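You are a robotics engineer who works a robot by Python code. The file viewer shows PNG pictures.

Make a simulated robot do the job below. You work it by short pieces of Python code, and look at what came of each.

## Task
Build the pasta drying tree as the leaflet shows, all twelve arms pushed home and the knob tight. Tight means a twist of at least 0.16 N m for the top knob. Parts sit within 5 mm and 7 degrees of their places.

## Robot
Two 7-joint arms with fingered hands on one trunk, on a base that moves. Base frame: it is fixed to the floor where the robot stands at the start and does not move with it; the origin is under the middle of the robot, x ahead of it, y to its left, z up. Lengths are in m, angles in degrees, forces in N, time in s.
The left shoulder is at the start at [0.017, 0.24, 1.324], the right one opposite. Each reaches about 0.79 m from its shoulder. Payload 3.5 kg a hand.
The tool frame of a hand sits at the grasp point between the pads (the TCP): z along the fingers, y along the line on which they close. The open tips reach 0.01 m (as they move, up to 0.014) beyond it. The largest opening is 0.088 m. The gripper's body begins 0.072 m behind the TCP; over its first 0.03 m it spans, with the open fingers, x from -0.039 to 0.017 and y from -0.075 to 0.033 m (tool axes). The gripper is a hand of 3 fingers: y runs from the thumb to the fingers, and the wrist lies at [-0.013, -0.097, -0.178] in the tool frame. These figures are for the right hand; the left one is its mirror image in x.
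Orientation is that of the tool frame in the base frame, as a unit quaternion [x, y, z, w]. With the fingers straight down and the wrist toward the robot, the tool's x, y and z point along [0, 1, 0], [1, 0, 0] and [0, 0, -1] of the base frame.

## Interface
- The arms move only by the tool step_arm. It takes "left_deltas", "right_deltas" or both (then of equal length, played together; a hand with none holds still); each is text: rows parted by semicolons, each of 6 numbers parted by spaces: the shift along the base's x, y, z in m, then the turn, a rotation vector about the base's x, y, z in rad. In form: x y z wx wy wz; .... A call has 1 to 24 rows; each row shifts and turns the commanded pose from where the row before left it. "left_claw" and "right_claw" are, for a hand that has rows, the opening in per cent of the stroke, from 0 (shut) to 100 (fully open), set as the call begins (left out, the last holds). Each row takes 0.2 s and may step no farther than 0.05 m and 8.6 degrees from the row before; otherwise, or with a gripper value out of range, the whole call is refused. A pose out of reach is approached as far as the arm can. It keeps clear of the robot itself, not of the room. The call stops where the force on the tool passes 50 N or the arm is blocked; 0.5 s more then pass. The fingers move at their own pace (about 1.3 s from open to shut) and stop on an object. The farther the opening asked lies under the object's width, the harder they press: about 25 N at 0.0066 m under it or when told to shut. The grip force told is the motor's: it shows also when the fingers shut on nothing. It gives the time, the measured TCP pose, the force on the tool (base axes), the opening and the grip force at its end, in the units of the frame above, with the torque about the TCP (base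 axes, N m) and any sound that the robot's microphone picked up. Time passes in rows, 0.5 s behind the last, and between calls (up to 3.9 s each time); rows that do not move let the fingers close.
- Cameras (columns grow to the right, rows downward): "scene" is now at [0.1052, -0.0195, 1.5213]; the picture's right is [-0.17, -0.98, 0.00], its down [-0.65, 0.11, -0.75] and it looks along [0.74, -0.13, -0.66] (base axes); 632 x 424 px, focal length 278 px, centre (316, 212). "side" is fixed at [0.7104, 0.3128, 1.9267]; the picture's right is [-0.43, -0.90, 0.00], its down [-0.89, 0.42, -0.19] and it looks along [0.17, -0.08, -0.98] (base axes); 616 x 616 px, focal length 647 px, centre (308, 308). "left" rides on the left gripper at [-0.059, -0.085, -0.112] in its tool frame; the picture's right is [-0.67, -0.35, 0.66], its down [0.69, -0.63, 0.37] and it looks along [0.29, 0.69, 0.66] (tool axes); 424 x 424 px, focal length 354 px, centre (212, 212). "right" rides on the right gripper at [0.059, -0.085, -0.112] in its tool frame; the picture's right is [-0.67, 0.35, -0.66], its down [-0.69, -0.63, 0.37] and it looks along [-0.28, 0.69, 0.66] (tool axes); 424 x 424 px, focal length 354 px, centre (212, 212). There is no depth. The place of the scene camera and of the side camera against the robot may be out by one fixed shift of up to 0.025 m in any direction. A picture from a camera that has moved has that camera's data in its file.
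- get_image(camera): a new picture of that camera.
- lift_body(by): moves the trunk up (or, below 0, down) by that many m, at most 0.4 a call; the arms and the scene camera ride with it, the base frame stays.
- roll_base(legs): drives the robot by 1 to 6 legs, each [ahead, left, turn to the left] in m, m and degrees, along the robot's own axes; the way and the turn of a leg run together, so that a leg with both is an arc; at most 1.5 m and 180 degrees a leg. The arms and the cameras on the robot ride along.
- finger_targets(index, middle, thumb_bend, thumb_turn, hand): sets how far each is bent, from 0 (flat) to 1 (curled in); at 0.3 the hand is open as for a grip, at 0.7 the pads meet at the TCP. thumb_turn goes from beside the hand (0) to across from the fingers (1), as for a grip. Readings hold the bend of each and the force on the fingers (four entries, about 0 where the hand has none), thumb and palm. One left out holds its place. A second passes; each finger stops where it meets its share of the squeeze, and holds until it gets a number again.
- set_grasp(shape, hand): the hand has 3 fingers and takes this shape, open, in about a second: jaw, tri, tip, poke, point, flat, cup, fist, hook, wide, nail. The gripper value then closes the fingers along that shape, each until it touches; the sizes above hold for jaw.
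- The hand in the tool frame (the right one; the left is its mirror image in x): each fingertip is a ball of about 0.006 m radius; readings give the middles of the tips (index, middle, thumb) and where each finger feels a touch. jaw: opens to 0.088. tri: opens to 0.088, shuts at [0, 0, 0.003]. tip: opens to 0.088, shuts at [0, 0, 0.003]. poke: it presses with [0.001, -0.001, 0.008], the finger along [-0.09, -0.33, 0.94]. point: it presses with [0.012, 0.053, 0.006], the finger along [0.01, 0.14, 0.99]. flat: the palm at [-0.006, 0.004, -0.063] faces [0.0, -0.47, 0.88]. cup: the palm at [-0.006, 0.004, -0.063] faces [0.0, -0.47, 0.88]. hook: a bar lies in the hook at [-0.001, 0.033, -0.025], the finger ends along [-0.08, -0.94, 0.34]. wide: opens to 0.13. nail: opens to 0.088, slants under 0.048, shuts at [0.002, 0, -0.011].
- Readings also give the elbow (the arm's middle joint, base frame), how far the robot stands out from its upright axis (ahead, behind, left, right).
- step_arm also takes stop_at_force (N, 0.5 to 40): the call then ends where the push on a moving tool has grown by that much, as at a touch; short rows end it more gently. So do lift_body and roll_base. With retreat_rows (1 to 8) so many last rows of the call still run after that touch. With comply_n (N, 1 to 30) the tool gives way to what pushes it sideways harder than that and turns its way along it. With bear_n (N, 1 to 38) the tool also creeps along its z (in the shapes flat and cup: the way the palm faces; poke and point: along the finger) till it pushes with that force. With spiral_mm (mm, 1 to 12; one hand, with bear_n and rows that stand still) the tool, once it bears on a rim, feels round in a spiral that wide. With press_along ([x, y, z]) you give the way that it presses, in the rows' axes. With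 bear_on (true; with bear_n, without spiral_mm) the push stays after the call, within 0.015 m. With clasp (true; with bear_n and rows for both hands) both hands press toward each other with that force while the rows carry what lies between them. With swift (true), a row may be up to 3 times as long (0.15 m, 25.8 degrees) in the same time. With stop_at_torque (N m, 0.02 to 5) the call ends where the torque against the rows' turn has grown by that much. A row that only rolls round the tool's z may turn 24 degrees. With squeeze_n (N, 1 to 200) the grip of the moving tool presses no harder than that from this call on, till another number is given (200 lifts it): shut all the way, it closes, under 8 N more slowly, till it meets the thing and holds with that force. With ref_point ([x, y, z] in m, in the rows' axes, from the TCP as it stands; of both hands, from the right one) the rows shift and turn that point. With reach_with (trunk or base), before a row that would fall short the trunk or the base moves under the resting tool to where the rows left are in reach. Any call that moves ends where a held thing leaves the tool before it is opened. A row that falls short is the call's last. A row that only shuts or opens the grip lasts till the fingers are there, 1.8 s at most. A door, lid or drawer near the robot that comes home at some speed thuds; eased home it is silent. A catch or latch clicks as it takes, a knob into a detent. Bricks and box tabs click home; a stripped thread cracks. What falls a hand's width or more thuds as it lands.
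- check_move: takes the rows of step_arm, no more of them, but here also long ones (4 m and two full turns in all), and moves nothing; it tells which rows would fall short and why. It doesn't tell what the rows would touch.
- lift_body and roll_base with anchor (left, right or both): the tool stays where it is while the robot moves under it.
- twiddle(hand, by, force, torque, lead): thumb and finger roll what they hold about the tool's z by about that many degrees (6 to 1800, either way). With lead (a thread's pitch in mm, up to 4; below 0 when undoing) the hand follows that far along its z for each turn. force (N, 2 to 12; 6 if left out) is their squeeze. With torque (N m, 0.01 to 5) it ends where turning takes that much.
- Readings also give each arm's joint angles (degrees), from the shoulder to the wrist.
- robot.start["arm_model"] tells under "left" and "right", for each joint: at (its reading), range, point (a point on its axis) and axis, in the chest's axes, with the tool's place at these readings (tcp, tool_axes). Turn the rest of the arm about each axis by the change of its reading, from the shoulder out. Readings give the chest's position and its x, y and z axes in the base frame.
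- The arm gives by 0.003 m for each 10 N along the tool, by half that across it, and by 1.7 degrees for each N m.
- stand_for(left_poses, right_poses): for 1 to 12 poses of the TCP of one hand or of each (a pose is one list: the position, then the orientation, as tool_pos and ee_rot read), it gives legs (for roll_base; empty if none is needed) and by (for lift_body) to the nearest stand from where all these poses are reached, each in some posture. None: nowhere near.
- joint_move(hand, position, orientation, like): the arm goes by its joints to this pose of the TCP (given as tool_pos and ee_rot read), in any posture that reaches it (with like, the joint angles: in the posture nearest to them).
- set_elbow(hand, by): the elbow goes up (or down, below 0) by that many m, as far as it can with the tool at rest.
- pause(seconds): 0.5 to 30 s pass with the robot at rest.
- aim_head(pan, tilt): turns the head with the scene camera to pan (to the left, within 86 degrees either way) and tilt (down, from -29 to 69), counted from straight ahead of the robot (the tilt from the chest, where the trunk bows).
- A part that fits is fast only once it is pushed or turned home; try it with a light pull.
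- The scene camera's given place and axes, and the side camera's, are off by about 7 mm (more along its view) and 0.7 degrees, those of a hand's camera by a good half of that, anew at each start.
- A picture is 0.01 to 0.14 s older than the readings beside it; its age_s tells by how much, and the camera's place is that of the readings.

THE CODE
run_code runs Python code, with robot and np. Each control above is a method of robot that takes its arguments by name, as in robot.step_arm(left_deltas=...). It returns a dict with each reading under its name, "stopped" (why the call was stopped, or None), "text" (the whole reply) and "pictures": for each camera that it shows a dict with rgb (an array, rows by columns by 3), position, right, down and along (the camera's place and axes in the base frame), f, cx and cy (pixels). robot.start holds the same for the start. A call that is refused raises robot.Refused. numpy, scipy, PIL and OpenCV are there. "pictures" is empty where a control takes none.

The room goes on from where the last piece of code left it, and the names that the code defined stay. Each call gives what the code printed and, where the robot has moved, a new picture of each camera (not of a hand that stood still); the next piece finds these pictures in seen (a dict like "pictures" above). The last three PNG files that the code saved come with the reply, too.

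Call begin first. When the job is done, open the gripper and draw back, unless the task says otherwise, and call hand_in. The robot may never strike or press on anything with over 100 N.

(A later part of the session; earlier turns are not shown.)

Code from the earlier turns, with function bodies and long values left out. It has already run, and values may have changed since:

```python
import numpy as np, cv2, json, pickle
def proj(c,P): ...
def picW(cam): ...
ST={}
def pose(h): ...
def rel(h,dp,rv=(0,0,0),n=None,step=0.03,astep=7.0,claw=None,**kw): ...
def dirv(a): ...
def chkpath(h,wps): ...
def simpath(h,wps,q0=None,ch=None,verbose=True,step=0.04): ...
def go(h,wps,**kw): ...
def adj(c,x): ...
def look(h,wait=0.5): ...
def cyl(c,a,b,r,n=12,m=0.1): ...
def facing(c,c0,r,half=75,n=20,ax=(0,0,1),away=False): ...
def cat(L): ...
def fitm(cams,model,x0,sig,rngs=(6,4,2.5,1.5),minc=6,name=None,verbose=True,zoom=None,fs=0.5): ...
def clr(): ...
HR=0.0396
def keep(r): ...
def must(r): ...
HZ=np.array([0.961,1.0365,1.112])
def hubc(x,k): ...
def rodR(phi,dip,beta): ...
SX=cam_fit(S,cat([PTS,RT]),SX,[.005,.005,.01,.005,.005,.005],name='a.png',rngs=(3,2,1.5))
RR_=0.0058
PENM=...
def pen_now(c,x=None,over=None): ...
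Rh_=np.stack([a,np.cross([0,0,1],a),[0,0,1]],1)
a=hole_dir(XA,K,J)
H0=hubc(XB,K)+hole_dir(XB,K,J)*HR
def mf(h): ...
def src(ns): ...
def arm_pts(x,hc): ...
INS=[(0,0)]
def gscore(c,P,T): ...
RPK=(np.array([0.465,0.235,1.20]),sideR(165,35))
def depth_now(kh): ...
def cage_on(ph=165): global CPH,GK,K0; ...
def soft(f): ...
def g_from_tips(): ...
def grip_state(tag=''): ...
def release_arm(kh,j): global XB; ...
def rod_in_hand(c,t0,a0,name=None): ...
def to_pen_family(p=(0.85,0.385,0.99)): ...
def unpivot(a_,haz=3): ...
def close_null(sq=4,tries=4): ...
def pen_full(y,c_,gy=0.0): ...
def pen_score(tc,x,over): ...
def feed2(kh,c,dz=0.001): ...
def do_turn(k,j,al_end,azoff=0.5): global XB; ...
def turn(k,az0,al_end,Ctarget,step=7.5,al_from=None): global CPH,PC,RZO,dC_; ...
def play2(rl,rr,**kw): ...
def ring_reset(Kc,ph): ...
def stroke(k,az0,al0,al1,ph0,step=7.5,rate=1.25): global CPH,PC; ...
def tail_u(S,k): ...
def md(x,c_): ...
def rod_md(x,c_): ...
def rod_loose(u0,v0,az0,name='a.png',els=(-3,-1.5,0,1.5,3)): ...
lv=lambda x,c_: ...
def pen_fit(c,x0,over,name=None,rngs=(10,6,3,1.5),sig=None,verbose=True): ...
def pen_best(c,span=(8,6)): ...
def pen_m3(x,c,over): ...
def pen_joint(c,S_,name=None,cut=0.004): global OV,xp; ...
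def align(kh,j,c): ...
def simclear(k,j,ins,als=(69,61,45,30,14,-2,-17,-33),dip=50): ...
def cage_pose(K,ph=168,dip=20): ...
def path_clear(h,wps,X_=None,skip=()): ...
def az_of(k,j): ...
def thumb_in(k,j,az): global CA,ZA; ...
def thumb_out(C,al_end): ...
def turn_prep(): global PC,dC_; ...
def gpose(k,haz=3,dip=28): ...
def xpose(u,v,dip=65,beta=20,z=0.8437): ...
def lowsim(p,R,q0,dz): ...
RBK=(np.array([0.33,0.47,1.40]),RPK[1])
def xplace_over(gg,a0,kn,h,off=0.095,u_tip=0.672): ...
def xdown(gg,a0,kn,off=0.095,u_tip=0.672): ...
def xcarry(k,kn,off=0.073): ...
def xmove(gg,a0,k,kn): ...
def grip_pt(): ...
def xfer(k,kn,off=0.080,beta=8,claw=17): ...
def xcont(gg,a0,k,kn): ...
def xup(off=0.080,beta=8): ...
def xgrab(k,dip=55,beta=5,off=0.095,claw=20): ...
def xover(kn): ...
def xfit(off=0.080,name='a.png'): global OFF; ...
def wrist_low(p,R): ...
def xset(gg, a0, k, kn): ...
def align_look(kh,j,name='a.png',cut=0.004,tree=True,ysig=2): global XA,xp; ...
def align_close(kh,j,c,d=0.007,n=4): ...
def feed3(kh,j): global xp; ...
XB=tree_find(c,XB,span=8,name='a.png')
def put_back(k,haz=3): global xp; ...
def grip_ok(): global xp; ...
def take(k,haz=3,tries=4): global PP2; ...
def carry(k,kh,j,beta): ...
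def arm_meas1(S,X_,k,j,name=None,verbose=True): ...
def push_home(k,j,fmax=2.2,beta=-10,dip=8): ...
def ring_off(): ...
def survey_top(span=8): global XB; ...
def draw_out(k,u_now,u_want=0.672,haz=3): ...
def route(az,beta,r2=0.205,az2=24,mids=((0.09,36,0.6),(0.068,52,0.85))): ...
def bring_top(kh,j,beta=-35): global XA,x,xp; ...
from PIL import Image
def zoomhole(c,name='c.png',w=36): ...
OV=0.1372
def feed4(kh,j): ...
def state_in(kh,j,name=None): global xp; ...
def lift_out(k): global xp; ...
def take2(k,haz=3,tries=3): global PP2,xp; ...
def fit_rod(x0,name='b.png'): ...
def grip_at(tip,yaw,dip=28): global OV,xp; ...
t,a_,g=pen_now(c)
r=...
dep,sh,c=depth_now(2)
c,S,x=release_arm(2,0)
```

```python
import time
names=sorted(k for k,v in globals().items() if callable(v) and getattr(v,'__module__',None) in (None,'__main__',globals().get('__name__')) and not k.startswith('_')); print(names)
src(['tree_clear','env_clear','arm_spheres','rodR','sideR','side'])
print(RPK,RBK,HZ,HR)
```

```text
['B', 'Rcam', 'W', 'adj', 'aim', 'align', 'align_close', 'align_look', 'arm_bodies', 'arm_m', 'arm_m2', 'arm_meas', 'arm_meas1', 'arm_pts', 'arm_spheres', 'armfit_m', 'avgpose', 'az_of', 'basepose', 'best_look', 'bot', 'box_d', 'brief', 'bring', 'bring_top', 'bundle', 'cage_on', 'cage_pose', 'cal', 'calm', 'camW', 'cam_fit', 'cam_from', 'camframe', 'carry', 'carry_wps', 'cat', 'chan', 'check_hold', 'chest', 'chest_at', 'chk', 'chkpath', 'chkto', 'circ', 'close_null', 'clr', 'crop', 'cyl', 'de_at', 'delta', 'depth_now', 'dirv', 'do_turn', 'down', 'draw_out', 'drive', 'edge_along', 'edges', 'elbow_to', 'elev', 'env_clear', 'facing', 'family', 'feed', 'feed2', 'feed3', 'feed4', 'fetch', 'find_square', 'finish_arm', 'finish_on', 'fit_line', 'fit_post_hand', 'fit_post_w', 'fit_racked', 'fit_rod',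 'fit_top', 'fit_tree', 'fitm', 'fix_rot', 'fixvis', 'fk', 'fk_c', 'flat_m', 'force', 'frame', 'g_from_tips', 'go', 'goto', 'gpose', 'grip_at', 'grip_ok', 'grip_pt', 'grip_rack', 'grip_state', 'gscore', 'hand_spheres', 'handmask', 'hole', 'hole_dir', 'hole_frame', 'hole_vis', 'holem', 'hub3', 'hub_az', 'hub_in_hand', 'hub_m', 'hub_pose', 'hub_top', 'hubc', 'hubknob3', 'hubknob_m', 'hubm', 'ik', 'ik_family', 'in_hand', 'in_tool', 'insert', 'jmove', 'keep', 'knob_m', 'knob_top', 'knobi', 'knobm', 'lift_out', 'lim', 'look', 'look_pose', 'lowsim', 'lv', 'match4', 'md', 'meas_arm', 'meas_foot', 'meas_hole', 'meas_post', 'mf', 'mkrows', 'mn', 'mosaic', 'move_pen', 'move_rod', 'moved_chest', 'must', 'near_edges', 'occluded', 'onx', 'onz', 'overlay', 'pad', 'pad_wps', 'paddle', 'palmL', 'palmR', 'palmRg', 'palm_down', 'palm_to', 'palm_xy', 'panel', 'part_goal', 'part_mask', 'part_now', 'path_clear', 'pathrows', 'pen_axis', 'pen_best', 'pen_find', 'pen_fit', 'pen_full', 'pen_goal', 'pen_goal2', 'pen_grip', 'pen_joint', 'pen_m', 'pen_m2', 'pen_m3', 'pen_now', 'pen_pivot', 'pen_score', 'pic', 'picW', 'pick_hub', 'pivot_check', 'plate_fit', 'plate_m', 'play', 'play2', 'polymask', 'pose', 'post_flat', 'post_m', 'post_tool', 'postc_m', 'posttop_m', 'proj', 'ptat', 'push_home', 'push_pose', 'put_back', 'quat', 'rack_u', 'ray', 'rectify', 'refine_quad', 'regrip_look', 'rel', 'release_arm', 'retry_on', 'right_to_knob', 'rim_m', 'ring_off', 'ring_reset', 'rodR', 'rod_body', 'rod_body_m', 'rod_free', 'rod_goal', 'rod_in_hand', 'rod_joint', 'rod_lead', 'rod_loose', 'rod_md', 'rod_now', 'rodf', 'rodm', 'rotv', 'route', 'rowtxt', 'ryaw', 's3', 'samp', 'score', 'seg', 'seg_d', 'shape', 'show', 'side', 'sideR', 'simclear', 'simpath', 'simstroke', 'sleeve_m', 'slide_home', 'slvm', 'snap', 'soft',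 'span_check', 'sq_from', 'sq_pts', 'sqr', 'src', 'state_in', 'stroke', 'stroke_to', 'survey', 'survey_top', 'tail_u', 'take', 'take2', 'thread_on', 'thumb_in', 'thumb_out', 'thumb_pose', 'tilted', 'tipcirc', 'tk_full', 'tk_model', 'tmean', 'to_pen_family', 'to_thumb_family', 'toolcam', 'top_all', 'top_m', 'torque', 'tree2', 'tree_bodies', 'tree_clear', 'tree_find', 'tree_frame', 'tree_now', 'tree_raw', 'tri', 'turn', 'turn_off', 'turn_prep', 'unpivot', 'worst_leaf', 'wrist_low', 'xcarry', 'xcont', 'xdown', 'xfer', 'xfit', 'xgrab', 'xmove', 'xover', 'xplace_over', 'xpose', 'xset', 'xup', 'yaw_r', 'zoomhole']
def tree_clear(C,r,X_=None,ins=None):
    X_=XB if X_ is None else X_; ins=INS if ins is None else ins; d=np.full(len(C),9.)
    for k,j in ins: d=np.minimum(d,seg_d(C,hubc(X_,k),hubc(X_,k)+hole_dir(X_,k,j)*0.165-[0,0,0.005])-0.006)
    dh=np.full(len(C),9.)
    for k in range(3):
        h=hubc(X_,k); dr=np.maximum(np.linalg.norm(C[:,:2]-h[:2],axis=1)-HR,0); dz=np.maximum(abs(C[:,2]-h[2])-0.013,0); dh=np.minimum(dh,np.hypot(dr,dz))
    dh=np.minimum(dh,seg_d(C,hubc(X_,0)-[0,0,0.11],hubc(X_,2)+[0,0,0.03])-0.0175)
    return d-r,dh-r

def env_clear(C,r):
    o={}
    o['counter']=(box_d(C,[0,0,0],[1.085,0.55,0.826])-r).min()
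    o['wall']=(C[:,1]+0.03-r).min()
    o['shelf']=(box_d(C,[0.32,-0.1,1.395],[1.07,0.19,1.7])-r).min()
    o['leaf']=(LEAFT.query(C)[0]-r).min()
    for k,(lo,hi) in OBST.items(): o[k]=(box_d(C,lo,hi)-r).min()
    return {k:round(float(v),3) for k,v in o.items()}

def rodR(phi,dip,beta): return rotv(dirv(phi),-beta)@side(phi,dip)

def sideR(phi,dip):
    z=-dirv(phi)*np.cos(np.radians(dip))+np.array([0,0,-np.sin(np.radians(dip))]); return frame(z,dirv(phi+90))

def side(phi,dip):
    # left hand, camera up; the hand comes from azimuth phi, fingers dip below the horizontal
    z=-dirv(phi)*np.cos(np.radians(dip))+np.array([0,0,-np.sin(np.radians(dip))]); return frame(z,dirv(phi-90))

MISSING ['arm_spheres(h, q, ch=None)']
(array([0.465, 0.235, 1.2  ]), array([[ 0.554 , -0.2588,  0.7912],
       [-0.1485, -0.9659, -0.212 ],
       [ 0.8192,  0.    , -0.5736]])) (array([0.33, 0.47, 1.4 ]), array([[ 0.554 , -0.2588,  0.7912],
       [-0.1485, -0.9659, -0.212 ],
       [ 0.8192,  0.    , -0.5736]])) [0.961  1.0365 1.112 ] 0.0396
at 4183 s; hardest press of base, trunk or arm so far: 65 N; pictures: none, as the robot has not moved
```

```python
src(['post_m','tree_raw','right_to_knob','slide_home','finish_arm','push_pose','keep','must','rel','mf'])
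for ph in (165,175,185):
    p,R=cage_pose(hubc(XB,2),ph); w=[(p+dirv(ph)*0.06+[0,0,0.02],R),(p+dirv(ph)*0.049+[0,0,0.004],R),(p,R)]
    print(ph,path_clear('right',w),chkpath('right',w)[:60]); simpath('right',w[-1:])
```

```text
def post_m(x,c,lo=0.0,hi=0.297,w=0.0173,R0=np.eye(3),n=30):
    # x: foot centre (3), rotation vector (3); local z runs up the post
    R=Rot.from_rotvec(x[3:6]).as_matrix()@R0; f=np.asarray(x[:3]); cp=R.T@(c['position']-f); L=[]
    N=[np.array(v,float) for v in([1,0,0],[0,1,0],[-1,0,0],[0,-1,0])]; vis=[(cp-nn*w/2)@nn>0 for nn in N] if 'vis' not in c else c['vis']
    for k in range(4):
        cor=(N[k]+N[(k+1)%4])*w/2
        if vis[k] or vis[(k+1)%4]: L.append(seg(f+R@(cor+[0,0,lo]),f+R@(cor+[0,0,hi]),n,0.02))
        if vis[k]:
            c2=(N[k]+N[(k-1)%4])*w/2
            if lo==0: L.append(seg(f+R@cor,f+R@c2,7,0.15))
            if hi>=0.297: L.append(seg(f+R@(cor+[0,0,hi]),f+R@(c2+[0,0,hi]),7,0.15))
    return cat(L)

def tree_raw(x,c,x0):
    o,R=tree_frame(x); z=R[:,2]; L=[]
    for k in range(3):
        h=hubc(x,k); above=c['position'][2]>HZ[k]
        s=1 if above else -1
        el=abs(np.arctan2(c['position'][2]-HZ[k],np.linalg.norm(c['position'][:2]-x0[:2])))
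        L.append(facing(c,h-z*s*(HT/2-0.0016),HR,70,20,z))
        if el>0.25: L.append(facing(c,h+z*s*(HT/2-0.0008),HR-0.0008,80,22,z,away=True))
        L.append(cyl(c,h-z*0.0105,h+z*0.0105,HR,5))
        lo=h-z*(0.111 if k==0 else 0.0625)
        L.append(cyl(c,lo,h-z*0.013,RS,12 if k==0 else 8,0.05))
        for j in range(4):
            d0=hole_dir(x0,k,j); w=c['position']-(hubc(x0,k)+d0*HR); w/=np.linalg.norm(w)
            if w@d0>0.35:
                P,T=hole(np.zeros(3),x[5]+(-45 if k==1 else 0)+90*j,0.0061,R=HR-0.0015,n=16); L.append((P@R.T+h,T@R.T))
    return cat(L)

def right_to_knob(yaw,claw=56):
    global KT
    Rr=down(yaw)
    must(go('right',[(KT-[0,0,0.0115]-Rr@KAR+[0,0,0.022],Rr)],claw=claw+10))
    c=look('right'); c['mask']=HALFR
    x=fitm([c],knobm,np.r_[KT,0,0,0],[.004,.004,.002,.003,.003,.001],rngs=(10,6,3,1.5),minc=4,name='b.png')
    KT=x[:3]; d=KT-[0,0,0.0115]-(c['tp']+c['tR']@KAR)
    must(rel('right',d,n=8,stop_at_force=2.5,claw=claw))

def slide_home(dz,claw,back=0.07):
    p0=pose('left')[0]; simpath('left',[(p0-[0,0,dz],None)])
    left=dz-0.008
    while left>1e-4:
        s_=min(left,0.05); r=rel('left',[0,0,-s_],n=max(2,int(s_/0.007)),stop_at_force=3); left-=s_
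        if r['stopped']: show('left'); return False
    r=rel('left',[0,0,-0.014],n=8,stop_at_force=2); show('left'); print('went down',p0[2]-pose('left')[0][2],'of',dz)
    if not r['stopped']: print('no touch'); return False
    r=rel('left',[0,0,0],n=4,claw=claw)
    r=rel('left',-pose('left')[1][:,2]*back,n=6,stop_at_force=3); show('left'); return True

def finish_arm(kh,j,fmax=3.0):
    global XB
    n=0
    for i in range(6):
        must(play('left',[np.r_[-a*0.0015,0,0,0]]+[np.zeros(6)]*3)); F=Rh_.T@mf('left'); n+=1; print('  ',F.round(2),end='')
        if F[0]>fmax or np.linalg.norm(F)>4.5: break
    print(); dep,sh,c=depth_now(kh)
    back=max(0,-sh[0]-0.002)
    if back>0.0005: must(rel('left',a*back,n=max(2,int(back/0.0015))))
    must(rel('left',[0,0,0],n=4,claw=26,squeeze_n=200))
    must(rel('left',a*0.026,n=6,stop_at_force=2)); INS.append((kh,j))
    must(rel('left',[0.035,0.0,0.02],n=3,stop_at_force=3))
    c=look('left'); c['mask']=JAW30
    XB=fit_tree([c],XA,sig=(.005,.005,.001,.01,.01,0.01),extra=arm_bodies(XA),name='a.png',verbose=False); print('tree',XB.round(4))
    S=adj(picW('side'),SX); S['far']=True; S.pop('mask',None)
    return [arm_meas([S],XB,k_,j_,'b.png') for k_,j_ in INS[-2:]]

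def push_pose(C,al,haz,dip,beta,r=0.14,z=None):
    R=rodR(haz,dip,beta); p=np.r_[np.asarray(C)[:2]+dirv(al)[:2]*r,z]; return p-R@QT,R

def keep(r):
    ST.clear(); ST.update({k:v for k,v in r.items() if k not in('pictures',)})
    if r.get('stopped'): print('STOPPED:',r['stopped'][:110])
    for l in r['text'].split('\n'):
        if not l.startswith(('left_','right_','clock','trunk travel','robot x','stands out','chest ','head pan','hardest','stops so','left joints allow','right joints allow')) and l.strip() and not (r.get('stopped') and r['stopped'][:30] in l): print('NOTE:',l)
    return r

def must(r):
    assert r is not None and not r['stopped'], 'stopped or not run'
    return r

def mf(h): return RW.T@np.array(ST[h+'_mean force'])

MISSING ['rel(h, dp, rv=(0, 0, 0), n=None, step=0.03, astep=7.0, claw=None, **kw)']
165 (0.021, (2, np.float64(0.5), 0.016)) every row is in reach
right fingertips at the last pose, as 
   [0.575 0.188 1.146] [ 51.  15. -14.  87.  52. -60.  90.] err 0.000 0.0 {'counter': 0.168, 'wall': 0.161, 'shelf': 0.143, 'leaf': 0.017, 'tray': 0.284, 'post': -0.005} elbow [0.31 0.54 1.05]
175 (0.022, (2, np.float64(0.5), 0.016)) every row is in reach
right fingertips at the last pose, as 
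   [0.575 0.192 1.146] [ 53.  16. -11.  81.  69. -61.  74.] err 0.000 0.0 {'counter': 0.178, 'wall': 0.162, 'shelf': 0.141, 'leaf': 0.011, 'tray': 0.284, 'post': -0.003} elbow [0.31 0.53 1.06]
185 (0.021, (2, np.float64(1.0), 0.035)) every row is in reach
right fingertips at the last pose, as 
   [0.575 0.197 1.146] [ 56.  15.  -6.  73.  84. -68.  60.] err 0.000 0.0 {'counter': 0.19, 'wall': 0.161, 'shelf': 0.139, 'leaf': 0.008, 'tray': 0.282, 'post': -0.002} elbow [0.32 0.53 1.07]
at 4183 s; hardest press of base, trunk or arm so far: 65 N; pictures: scene, side
```

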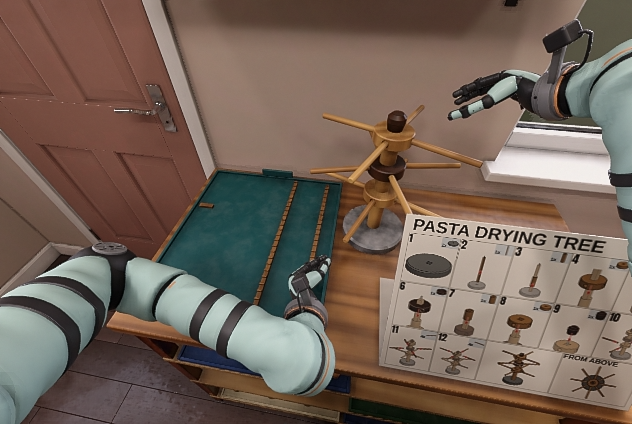

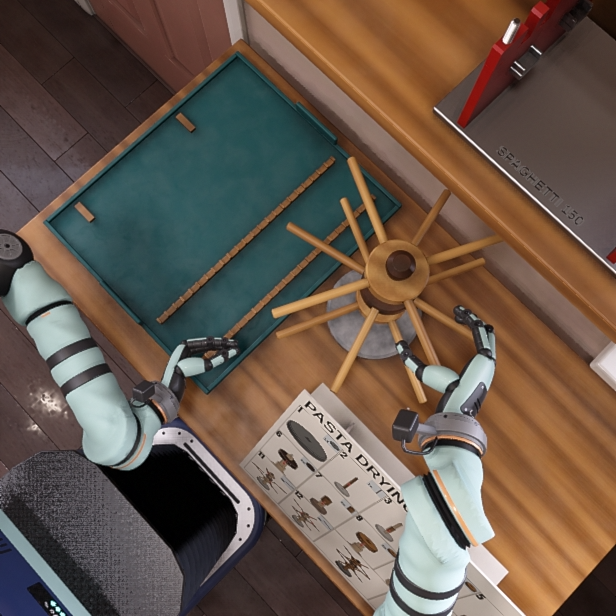

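```python
if ST['right_elbow'][2]<1.14: keep(robot.set_elbow(hand='right',by=float(1.19-ST['right_elbow'][2])))
cage_on(165)
if ST['right_elbow'][2]<1.14: keep(robot.set_elbow(hand='right',by=float(1.17-ST['right_elbow'][2])))
clr()
S=adj(picW('side'),SX); S['far']=True; S.pop('mask',None); x=arm_meas1(S,XB,2,0); tail,d=arm_pts([x[0],x[1],x[2],0,0],hubc(XB,2)); az=np.degrees(x[0])
R=rodR(az,4,-35); off=R@np.array([0.002,0.001,0.009]); p0=tail-off
wps=[(p0+d*0.035+[0.012,-0.006,0.0],R),(p0+d*0.015,R)]
print(tail,d,chkpath('left',wps+[(p0-d*0.02,R)])[:200],path_clear('left',wps,skip=[]))
simpath('left',wps+[(p0-d*0.02,R)])
```

```text
knob [-0.0019 -0.0015  0.0035]
cage 0.0147 [0.1, 0.0, 0.0, 0.0, 0.0, 0.0]
left {'counter': 0.097, 'wall': 0.415, 'shelf': 0.432, 'leaf': 0.082, 'tray': 0.063, 'post': 0.161} elbow [0.93 0.56 1.07]
right {'counter': 0.289, 'wall': 0.161, 'shelf': 0.16, 'leaf': 0.053, 'tray': 0.285, 'post': -0.005} elbow [0.21 0.51 1.17]
arm 2 0 az 63.8 az-hole -0.1 r 0.1631
[0.6228 0.3388 1.1043] [ 0.4406  0.8968 -0.04  ] every row is in reach
left fingertips at the last pose, as now bent (base frame): [[0.879, 0.281, 1.109], [0.87, 0.283, 1.099], [0.871, 0.283, 1.109]] (0.033, (1, np.float64(1.0), 0.016))
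   [0.655 0.372 1.106] [ 68.  42. -74. 136. 131. 140. -22.] err 0.000 0.0 {'counter': 0.144, 'wall': 0.378, 'shelf': 0.323, 'leaf': 0.086, 'tray': 0.11, 'post': 0.136} elbow [0.94 0.52 1.15]
   [0.634 0.36  1.106] [ 69.  38. -73. 131. 132. 139. -22.] err 0.000 0.0 {'counter': 0.238, 'wall': 0.366, 'shelf': 0.315, 'leaf': 0.083, 'tray': 0.204, 'post': 0.113} elbow [0.92 0.51 1.15]
   [0.618 0.329 1.108] [ 68.  35. -69. 124. 137. 131. -21.] err 0.000 0.0 {'counter': 0.24, 'wall': 0.335, 'shelf': 0.289, 'leaf': 0.072, 'tray': 0.206, 'post': 0.08} elbow [0.91 0.51 1.14]
at 4194 s; hardest press of base, trunk or arm so far: 65 N; pictures: scene, right, side, c.png
```

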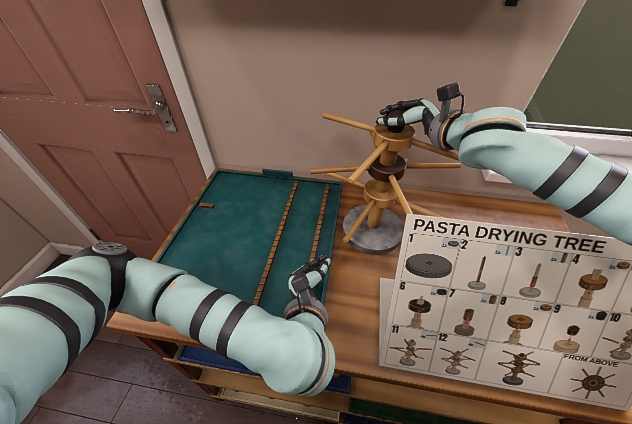

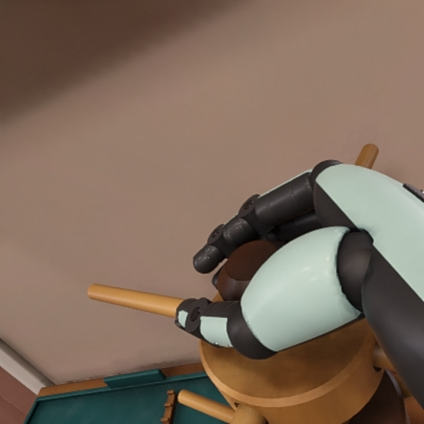

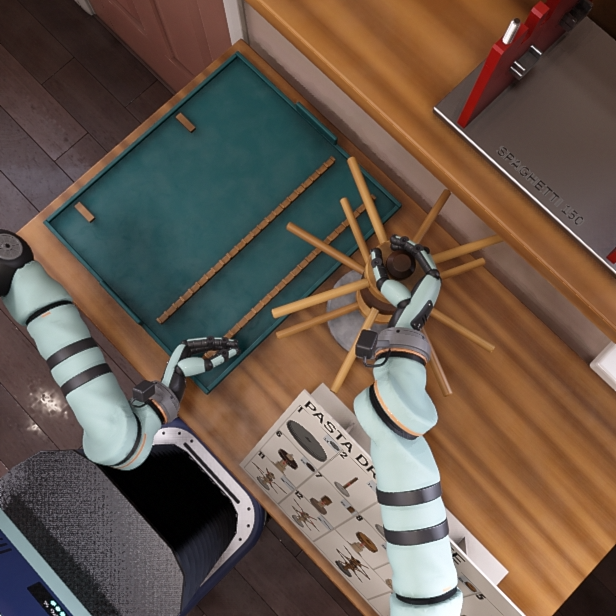

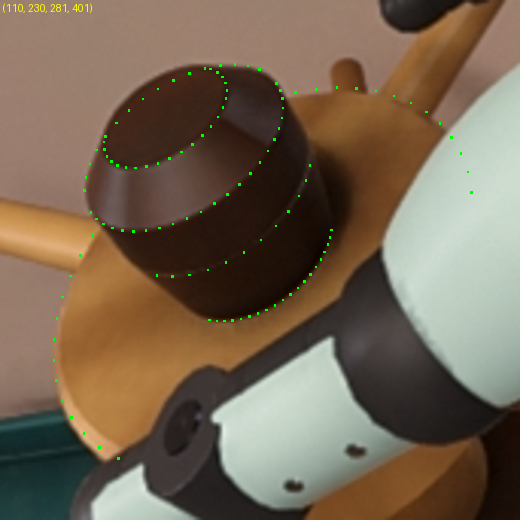

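```python
soft(lambda: go('left',wps[:1],claw=0,squeeze_n=15,stop_at_force=3)); soft(lambda: go('left',wps[1:],stop_at_force=2))
c=look('left'); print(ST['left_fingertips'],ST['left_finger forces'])
src(['arm_meas','arm_m2','arm_pts','overlay'])
nest=c['tp']+c['tR']@np.array([0.002,0.001,0.009])
pts=np.array([nest-d*s for s in (0,0.015,0.04,0.08,0.12)])
im=Image.fromarray(c['rgb']).crop((190,220,390,400)).resize((1000,900),Image.BICUBIC)
from PIL import ImageDraw
dr=ImageDraw.Draw(im)
for u in proj(c,pts): X_,Y_=(u[0]+0.5-190)*5,(u[1]+0.5-220)*5; dr.ellipse((X_-4,Y_-4,X_+4,Y_+4),outline=(0,255,0))
im.save('c.png')
```

```text
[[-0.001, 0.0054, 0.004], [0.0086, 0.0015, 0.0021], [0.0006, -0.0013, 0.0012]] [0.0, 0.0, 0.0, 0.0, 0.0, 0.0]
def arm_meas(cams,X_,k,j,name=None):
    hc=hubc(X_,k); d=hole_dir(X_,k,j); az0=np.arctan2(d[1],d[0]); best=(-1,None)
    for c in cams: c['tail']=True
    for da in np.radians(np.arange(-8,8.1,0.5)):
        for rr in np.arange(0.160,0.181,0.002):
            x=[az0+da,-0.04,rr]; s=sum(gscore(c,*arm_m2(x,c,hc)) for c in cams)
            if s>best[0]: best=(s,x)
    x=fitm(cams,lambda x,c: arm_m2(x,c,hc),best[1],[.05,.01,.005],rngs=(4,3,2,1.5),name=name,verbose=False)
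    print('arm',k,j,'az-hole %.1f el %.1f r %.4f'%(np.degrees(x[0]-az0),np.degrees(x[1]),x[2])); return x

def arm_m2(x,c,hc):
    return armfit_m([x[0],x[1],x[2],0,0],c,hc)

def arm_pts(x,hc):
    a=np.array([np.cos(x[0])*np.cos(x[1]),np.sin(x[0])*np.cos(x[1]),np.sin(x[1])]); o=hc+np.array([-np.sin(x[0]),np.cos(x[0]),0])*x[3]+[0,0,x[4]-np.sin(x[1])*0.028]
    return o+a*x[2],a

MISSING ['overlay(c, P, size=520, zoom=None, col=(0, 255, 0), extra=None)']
at 4203 s; hardest press of base, trunk or arm so far: 65 N; pictures: scene, left, side, c.png
```

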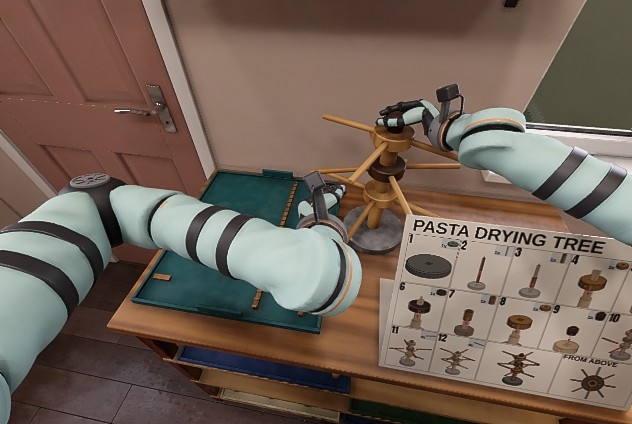

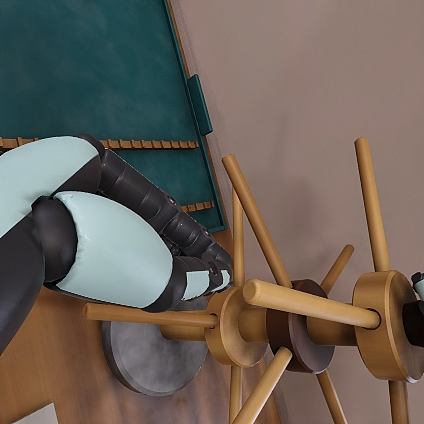

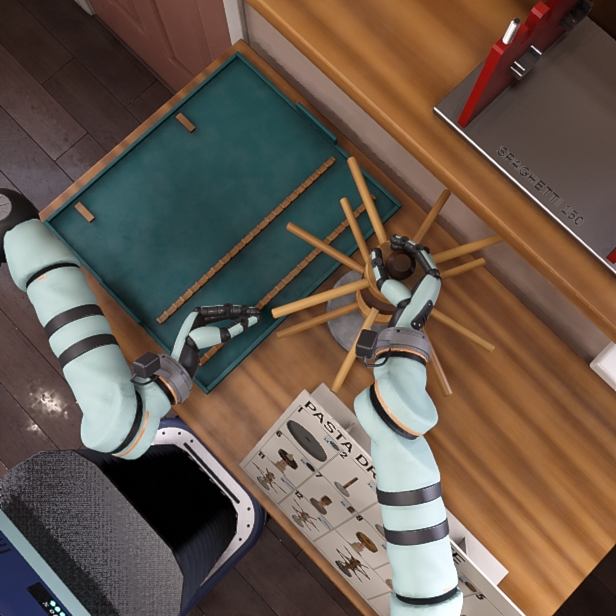

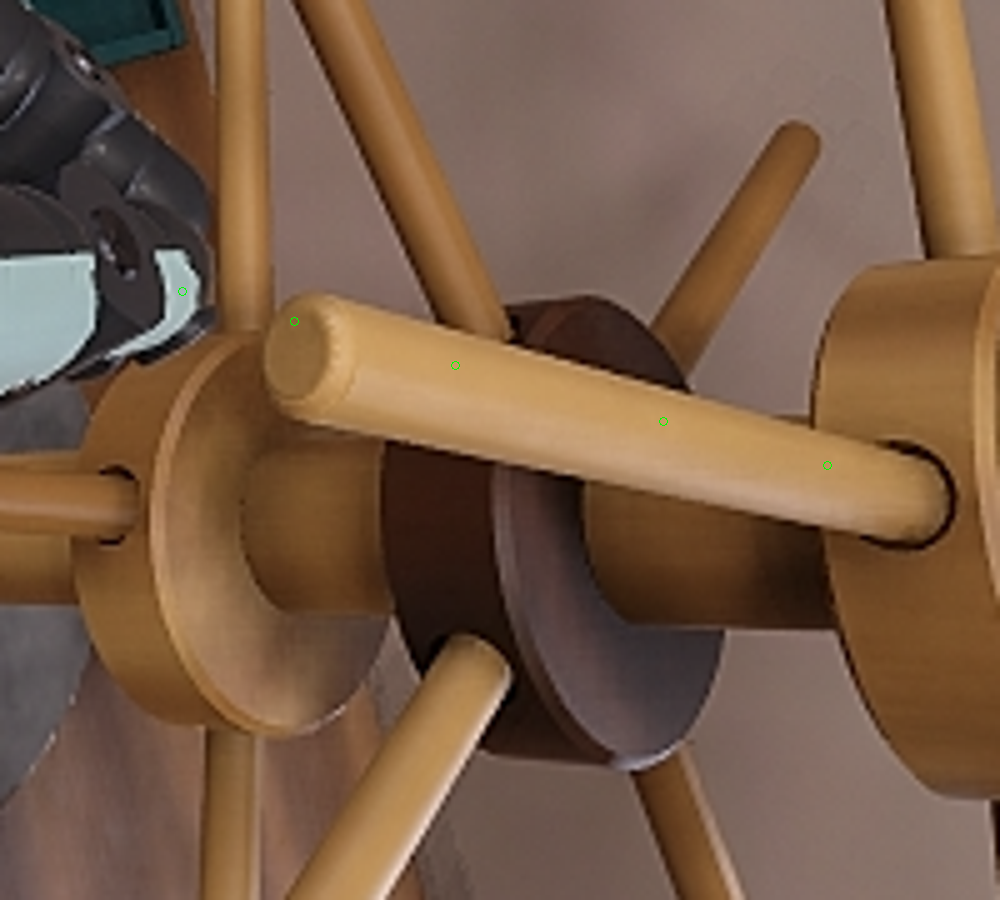

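```python
soft(lambda: rel('left',[0,0,0],n=5,claw=3,squeeze_n=200)); print(ST['left_fingertips'])
T=np.array(ST['left_fingertips'])
def circumc(T):
    A=2*(T[1:,:2]-T[0,:2]); b=(T[1:,:2]**2).sum(1)-(T[0,:2]**2).sum(); q=np.linalg.solve(A,b); return q,np.linalg.norm(q-T[0,:2])
print(circumc(T))
def tail_hand(c,k,j,xs,name=None):
    # tail end by the hand camera: direction from the picture, distance from the overhead fit xs
    hc=hubc(XB,k); tail,d=arm_pts([xs[0],xs[1],xs[2],0,0],hc); e1=np.cross([0,0,1.],d); e1/=np.linalg.norm(e1); e2=np.cross(d,e1)
    def md(y,c_):
        t=tail+e1*y[0]+e2*y[1]; root=tail-d*0.125+e1*y[2]+e2*y[3]; dd=(t-root)/np.linalg.norm(t-root)
        return cat([cyl(c_,t-dd*0.003,t-dd*0.10,RR_,20,0.02),facing(c_,t-dd*0.0007,RR_-0.0004,60,12,dd,away=True)])
    best=(-1,None)
    for y0 in np.arange(-0.006,0.0061,0.00075):
        for y1 in np.arange(-0.006,0.0061,0.00075):
            for g_ in (0.3,1):
                y=[y0,y1,y0*g_,y1*g_]; s=gscore(c,*md(y,c))
                if s>best[0]: best=(s,y)
    y=fitm([c],md,best[1],[.003]*4,rngs=(3,2,1.5),name=name,verbose=False); print('tail corr',(y*1000).round(1))
    return tail+e1*y[0]+e2*y[1],d
c=look('left'); c['mask']=PENM
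tl,d=tail_hand(c,2,0,x,'b.png')
```

```text
[[-0.0052, 0.0077, 0.0033], [0.0099, 0.0064, 0.0026], [-0.0005, -0.0083, 0.0036]]
(array([0.0018, 0.0011]), np.float64(0.009662971767763392))
tail corr [3.1 2.2 2.8 4.8]
at 4205 s; hardest press of base, trunk or arm so far: 65 N; pictures: scene, side, b.png
```

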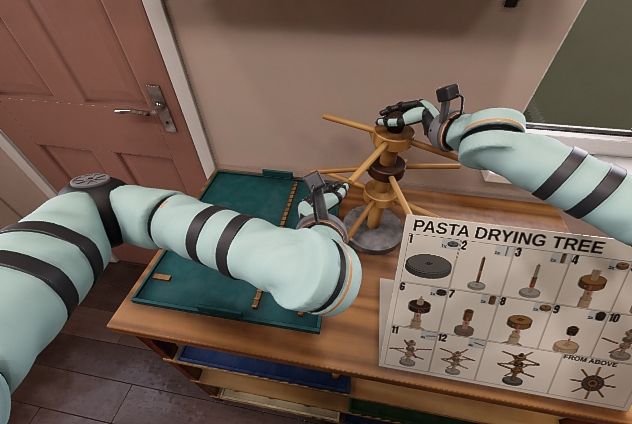

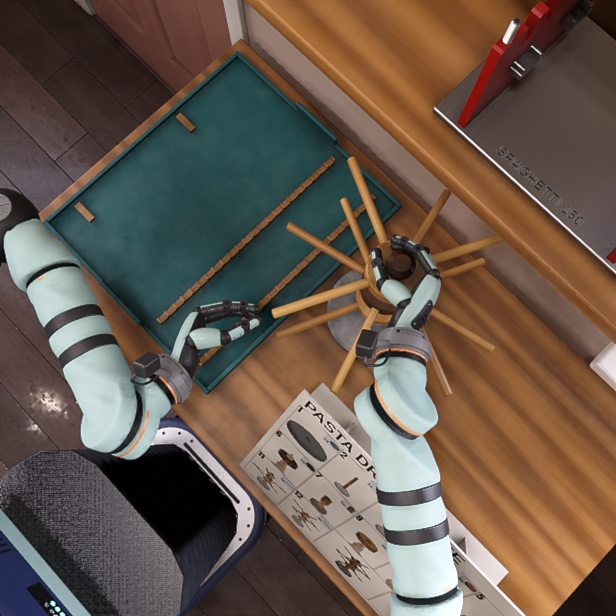

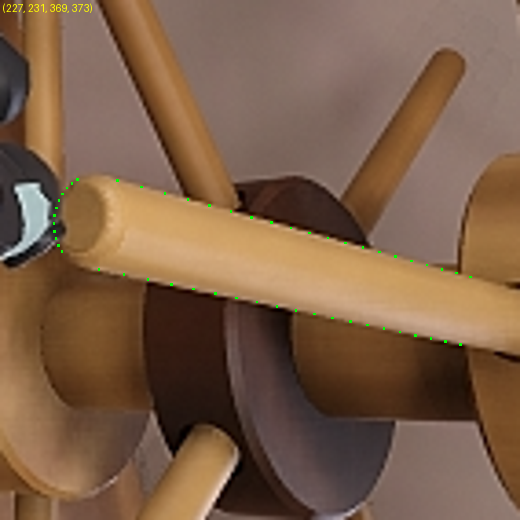

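```python
soft(lambda: rel('left',[0,0,0],n=5,claw=0.7,squeeze_n=200)); T=np.array(ST['left_fingertips']); q,rr=circumc(T); print(T,q,rr)
p,R=pose('left'); NE=np.r_[q,0.008]
soft(lambda: rel('left',tl+d*0.006+[0,0,0.0005]-(p+R@NE),n=4,stop_at_force=2))
def both_step(dl,dr,n0=3):
    return soft(lambda: play2([np.r_[dl,0,0,0]]+[np.zeros(6)]*n0,[np.r_[dr,0,0,0]]+[np.zeros(6)]*n0))
Rq=np.c_[d,np.cross([0,0,1.],d),np.cross(d,np.cross([0,0,1.],d))]; LOG=[]
def logit():
    c=look('left'); FL=Rq.T@mf('left'); FR=Rq.T@mf('right'); s=(pose('left')[0]+pose('left')[1]@NE-tl)@d; sr=(pose('right')[0]-PR0)@d
    LOG.append((s,sr,FL,FR,c)); print('s %.1f sr %.1f'%(s*1000,sr*1000),'L',FL.round(1),np.array(ST['left_finger forces'])[[0,1,4]],'R',FR.round(1),np.array(ST['right_finger forces'])[[0,1,4,5]]); return FL
PR0=pose('right')[0].copy(); dh=np.r_[d[:2],0]
for i in range(8):
    both_step(-d*0.0015,dh*0.0004); FL=logit()
    if FL[0]>3 or np.linalg.norm(FL[1:])>2.5: break
```

```text
[[-0.0042 -0.0038 -0.0001]
 [ 0.0077 -0.0052 -0.0017]
 [ 0.0002  0.007  -0.0018]] [ 0.0023 -0.0001] 0.007429172518301721
s 3.8 sr -0.0 L [-0.2  0.2  0.1] [0.1 0.  0. ] R [-0.2  0.1  0.4] [0.  0.1 0.  0. ]
s 2.6 sr 0.5 L [-0.  -0.   0.1] [0.1 0.1 0. ] R [-0.   0.  -0.1] [0.1 0.  0.  0. ]
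s 1.7 sr 0.5 L [-0.1  0.1 -0.1] [0. 0. 0.] R [-0.4 -0.1  0. ] [0.  0.  0.1 0. ]
s -0.8 sr 0.5 L [ 0.3  0.  -0.1] [0.  0.1 0.1] R [ 0.1  0.  -0.3] [0.1 0.  0.  0. ]
s -0.7 sr 1.0 L [ 0.4  0.5 -0.2] [0. 0. 0.] R [-0.4 -0.2 -0.1] [0.  0.  0.1 0. ]
s -2.9 sr 1.8 L [ 0.6 -0.1  0.5] [0.  0.  0.1] R [-0.3  0.1  0.1] [0.1 0.3 0.1 0.1]
s -5.0 sr 1.8 L [ 0.3 -0.   0.6] [0.  0.  0.1] R [-0.4  0.1  0.1] [0.  0.6 0.1 0.1]
s -6.4 sr 2.3 L [2.5 0.1 0.2] [0.  0.1 0. ] R [-1.6 -0.1 -0.2] [0.  1.5 0.  0. ]
at 4218 s; hardest press of base, trunk or arm so far: 65 N; pictures: scene, left, side
```

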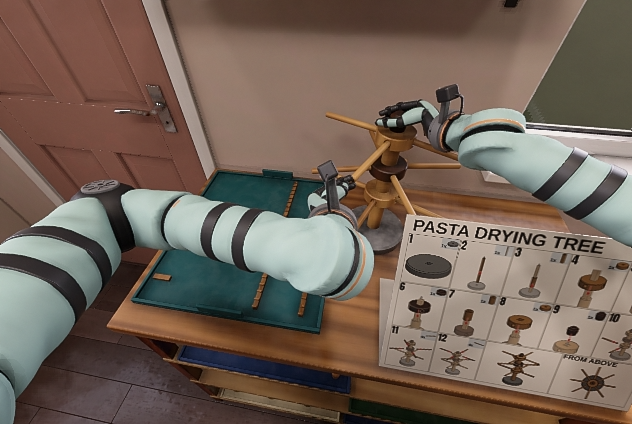

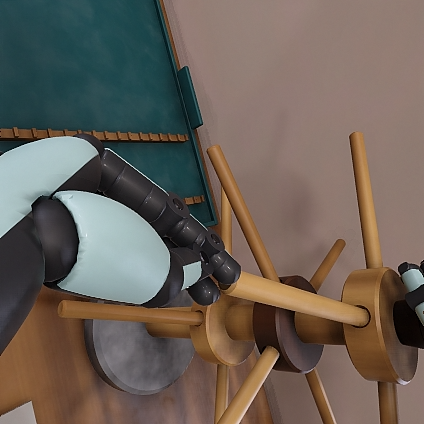

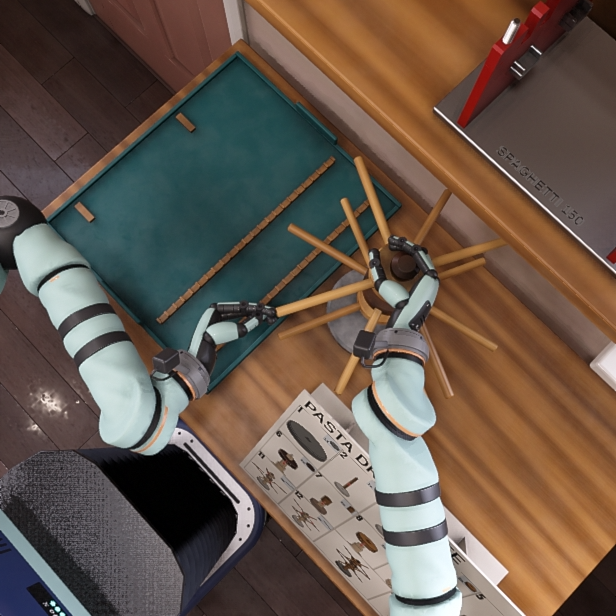

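```python
soft(lambda: rel('left',d*0.016,n=6))
soft(lambda: rel('left',[0,0,0],n=4,claw=12,squeeze_n=200))
for cl in (1.5,):
    soft(lambda: rel('left',[0,0,0],n=5,claw=cl)); T=np.array(ST['left_fingertips']); q,rr=circumc(T); print(cl,T.tolist(),q,rr,ST['left_opening'])
```

```text
1.5 [[-0.0038, -0.0042, 0.0002], [0.0097, -0.0043, -0.0015], [0.0024, 0.0092, -0.0031]] [0.003  0.0008] 0.008426588505424834 0.0001
at 4227 s; hardest press of base, trunk or arm so far: 65 N; pictures: scene, left, side
```

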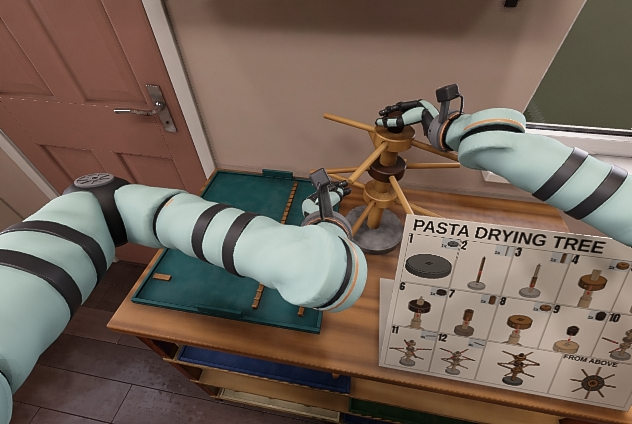

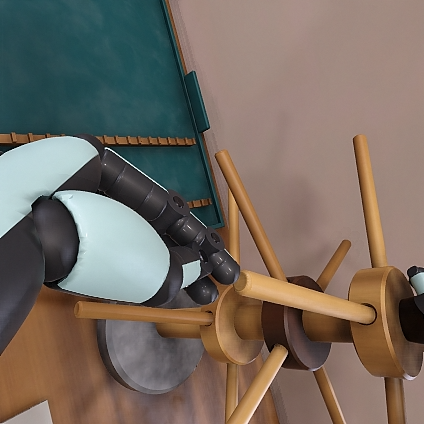

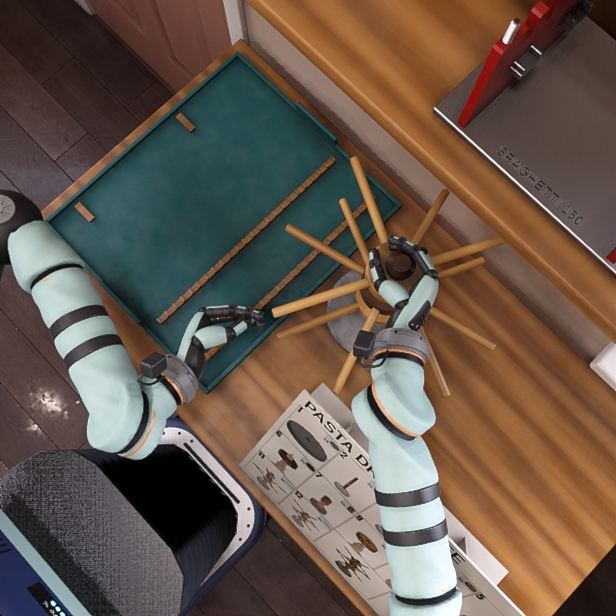

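```python
S=adj(picW('side'),SX); S['far']=True; S.pop('mask',None); x=arm_meas1(S,XB,2,0)
c=look('left'); c['mask']=PENM; tl,d=tail_hand(c,2,0,x,'b.png')
p,R=pose('left'); NE=np.array([-0.0018,-0.004,0.0062])
soft(lambda: rel('left',tl+d*0.004+[0,0,0.001]-(p+R@NE),n=4,stop_at_force=2))
PR0=pose('right')[0].copy(); LOG=[]
for i in range(14):
    both_step(-d*0.001,dh*0.0008); FL=logit()
    if FL[0]>7 or np.linalg.norm(FL[1:])>2.5: break
```

```text
arm 2 0 az 63.7 az-hole -0.3 r 0.1628
tail corr [3.4 4.3 2.2 2.7]
s 1.6 sr 0.9 L [-0.1 -0.  -0.5] [0. 0. 0.] R [-0.1 -0.4  0.4] [0.1 0.  0.1 0.1]
s 2.3 sr 2.5 L [0.2 0.2 0.2] [0.1 0.  0. ] R [ 0.1  0.3 -0. ] [0.1 0.  0.1 0. ]
s -0.0 sr 1.9 L [0.5 0.3 0.3] [0.1 0.1 0. ] R [-0.5 -0.   0.4] [0.4 0.1 0.1 0. ]
s 0.1 sr 3.6 L [ 1.4 -0.4  0.2] [0.  0.1 0. ] R [-1.5 -0.2 -0.1] [0.1 0.7 0.  0.1]
s 0.2 sr 4.6 L [ 1.6 -0.3 -0.1] [0.  0.1 0. ] R [-0.9 -0.2 -0.4] [0.1 1.2 0.  0. ]
s -1.4 sr 4.5 L [3.2 0.2 0.1] [5.8 0.1 0.1] R [-3.2 -0.3 -0.2] [0.  3.1 0.  0. ]
s -1.8 sr 4.7 L [4.5 0.2 0.5] [6.8 0.  0. ] R [-4.1 -0.3  1.2] [0.  4.1 0.  0. ]
s -2.2 sr 5.3 L [6.8 0.1 0.3] [8.7 0.1 0. ] R [-5.5  0.  -0.1] [0.1 6.2 0.  0. ]
s -2.9 sr 4.5 L [ 8.7 -0.1  0.6] [10.8  0.1  0. ] R [-7.2 -0.2 -0.4] [0.  7.5 0.  0. ]
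at 4242 s; hardest press of base, trunk or arm so far: 65 N; pictures: scene, right, left, side, b.png
```

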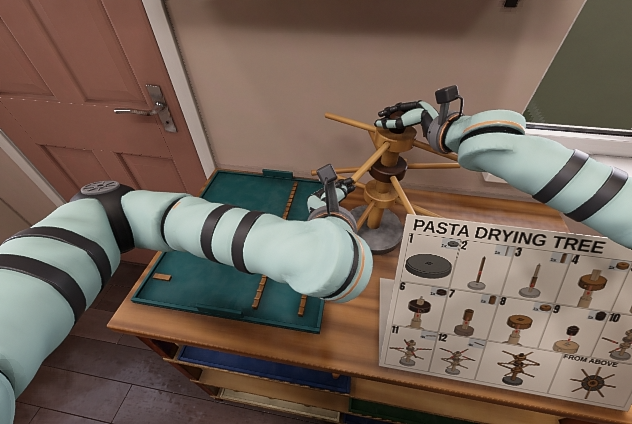

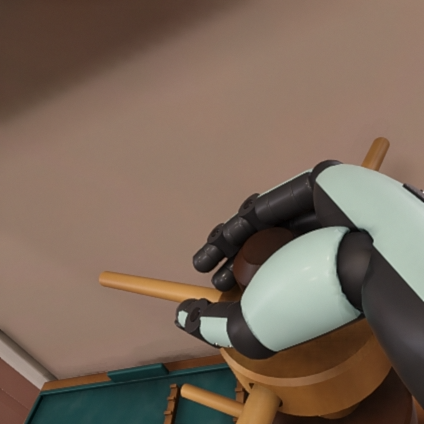

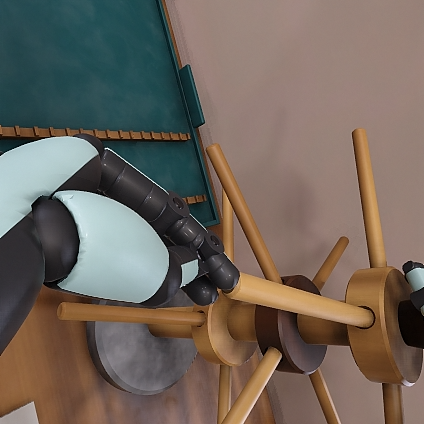

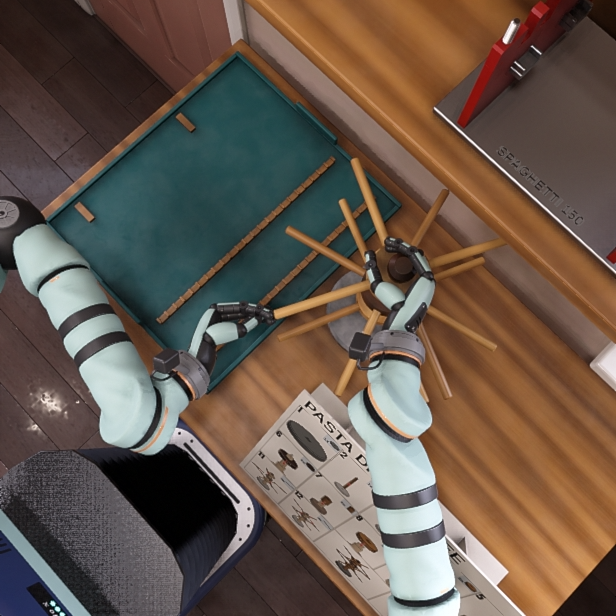

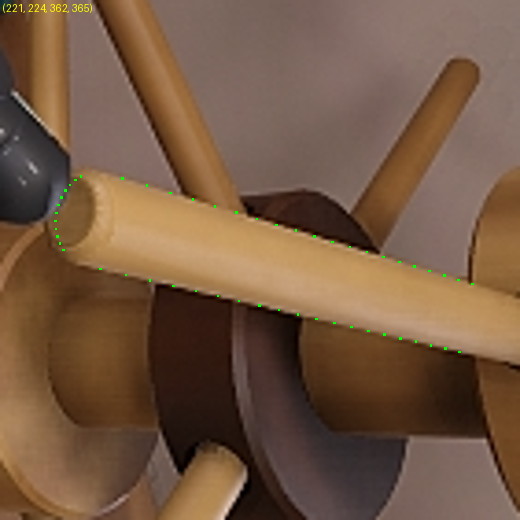

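```python
for i in range(10):
    both_step(-d*0.001,dh*0.0006); FL=logit()
    if FL[0]>19 or np.linalg.norm(FL[1:])>0.25*FL[0]+1: break
o=Image.new('RGB',(1080,720))
for n_,ix in enumerate((5,len(LOG)-1)):
    o.paste(Image.fromarray(LOG[ix][4]['rgb']).crop((195,250,411,322+0)).resize((1080,360),Image.BICUBIC),(0,360*n_))
o=Image.new('RGB',(1080,900))
for n_,ix in enumerate((5,len(LOG)-1)):
    o.paste(Image.fromarray(LOG[ix][4]['rgb']).crop((195,255,411,345)).resize((1080,450),Image.BICUBIC),(0,450*n_))
o.save('c.png')
```

```text
s -3.1 sr 5.9 L [9.6 0.3 0.3] [12.3  0.   0.1] R [-8.6 -0.1  0.6] [0.  9.  0.  0.1]
s -3.3 sr 5.6 L [12.1  0.1  0.9] [14.  0.  0.] R [-9.8 -0.6 -1.2] [ 0.  10.4  0.   0. ]
s -4.2 sr 5.4 L [13.1 -0.3  1.4] [14.6  0.   0.1] R [-11.1  -0.5  -0.9] [ 0.  11.4  0.1  0. ]
s -4.1 sr 7.3 L [16.5  0.2  1.2] [17.5  0.2  0. ] R [-14.1  -0.1  -0.3] [ 0.1 14.4  0.1  0. ]
s -4.6 sr 6.7 L [18.   0.3  1.4] [18.3 11.   0. ] R [-16.   -0.9  -0. ] [ 0.  16.4  0.1  0. ]
s -3.6 sr 7.1 L [20.5  0.2  1.2] [20.  11.2  0. ] R [-17.7  -0.1  -0.7] [ 0.1 18.1  0.   0. ]
at 4252 s; hardest press of base, trunk or arm so far: 65 N; pictures: scene, side, c.png
```

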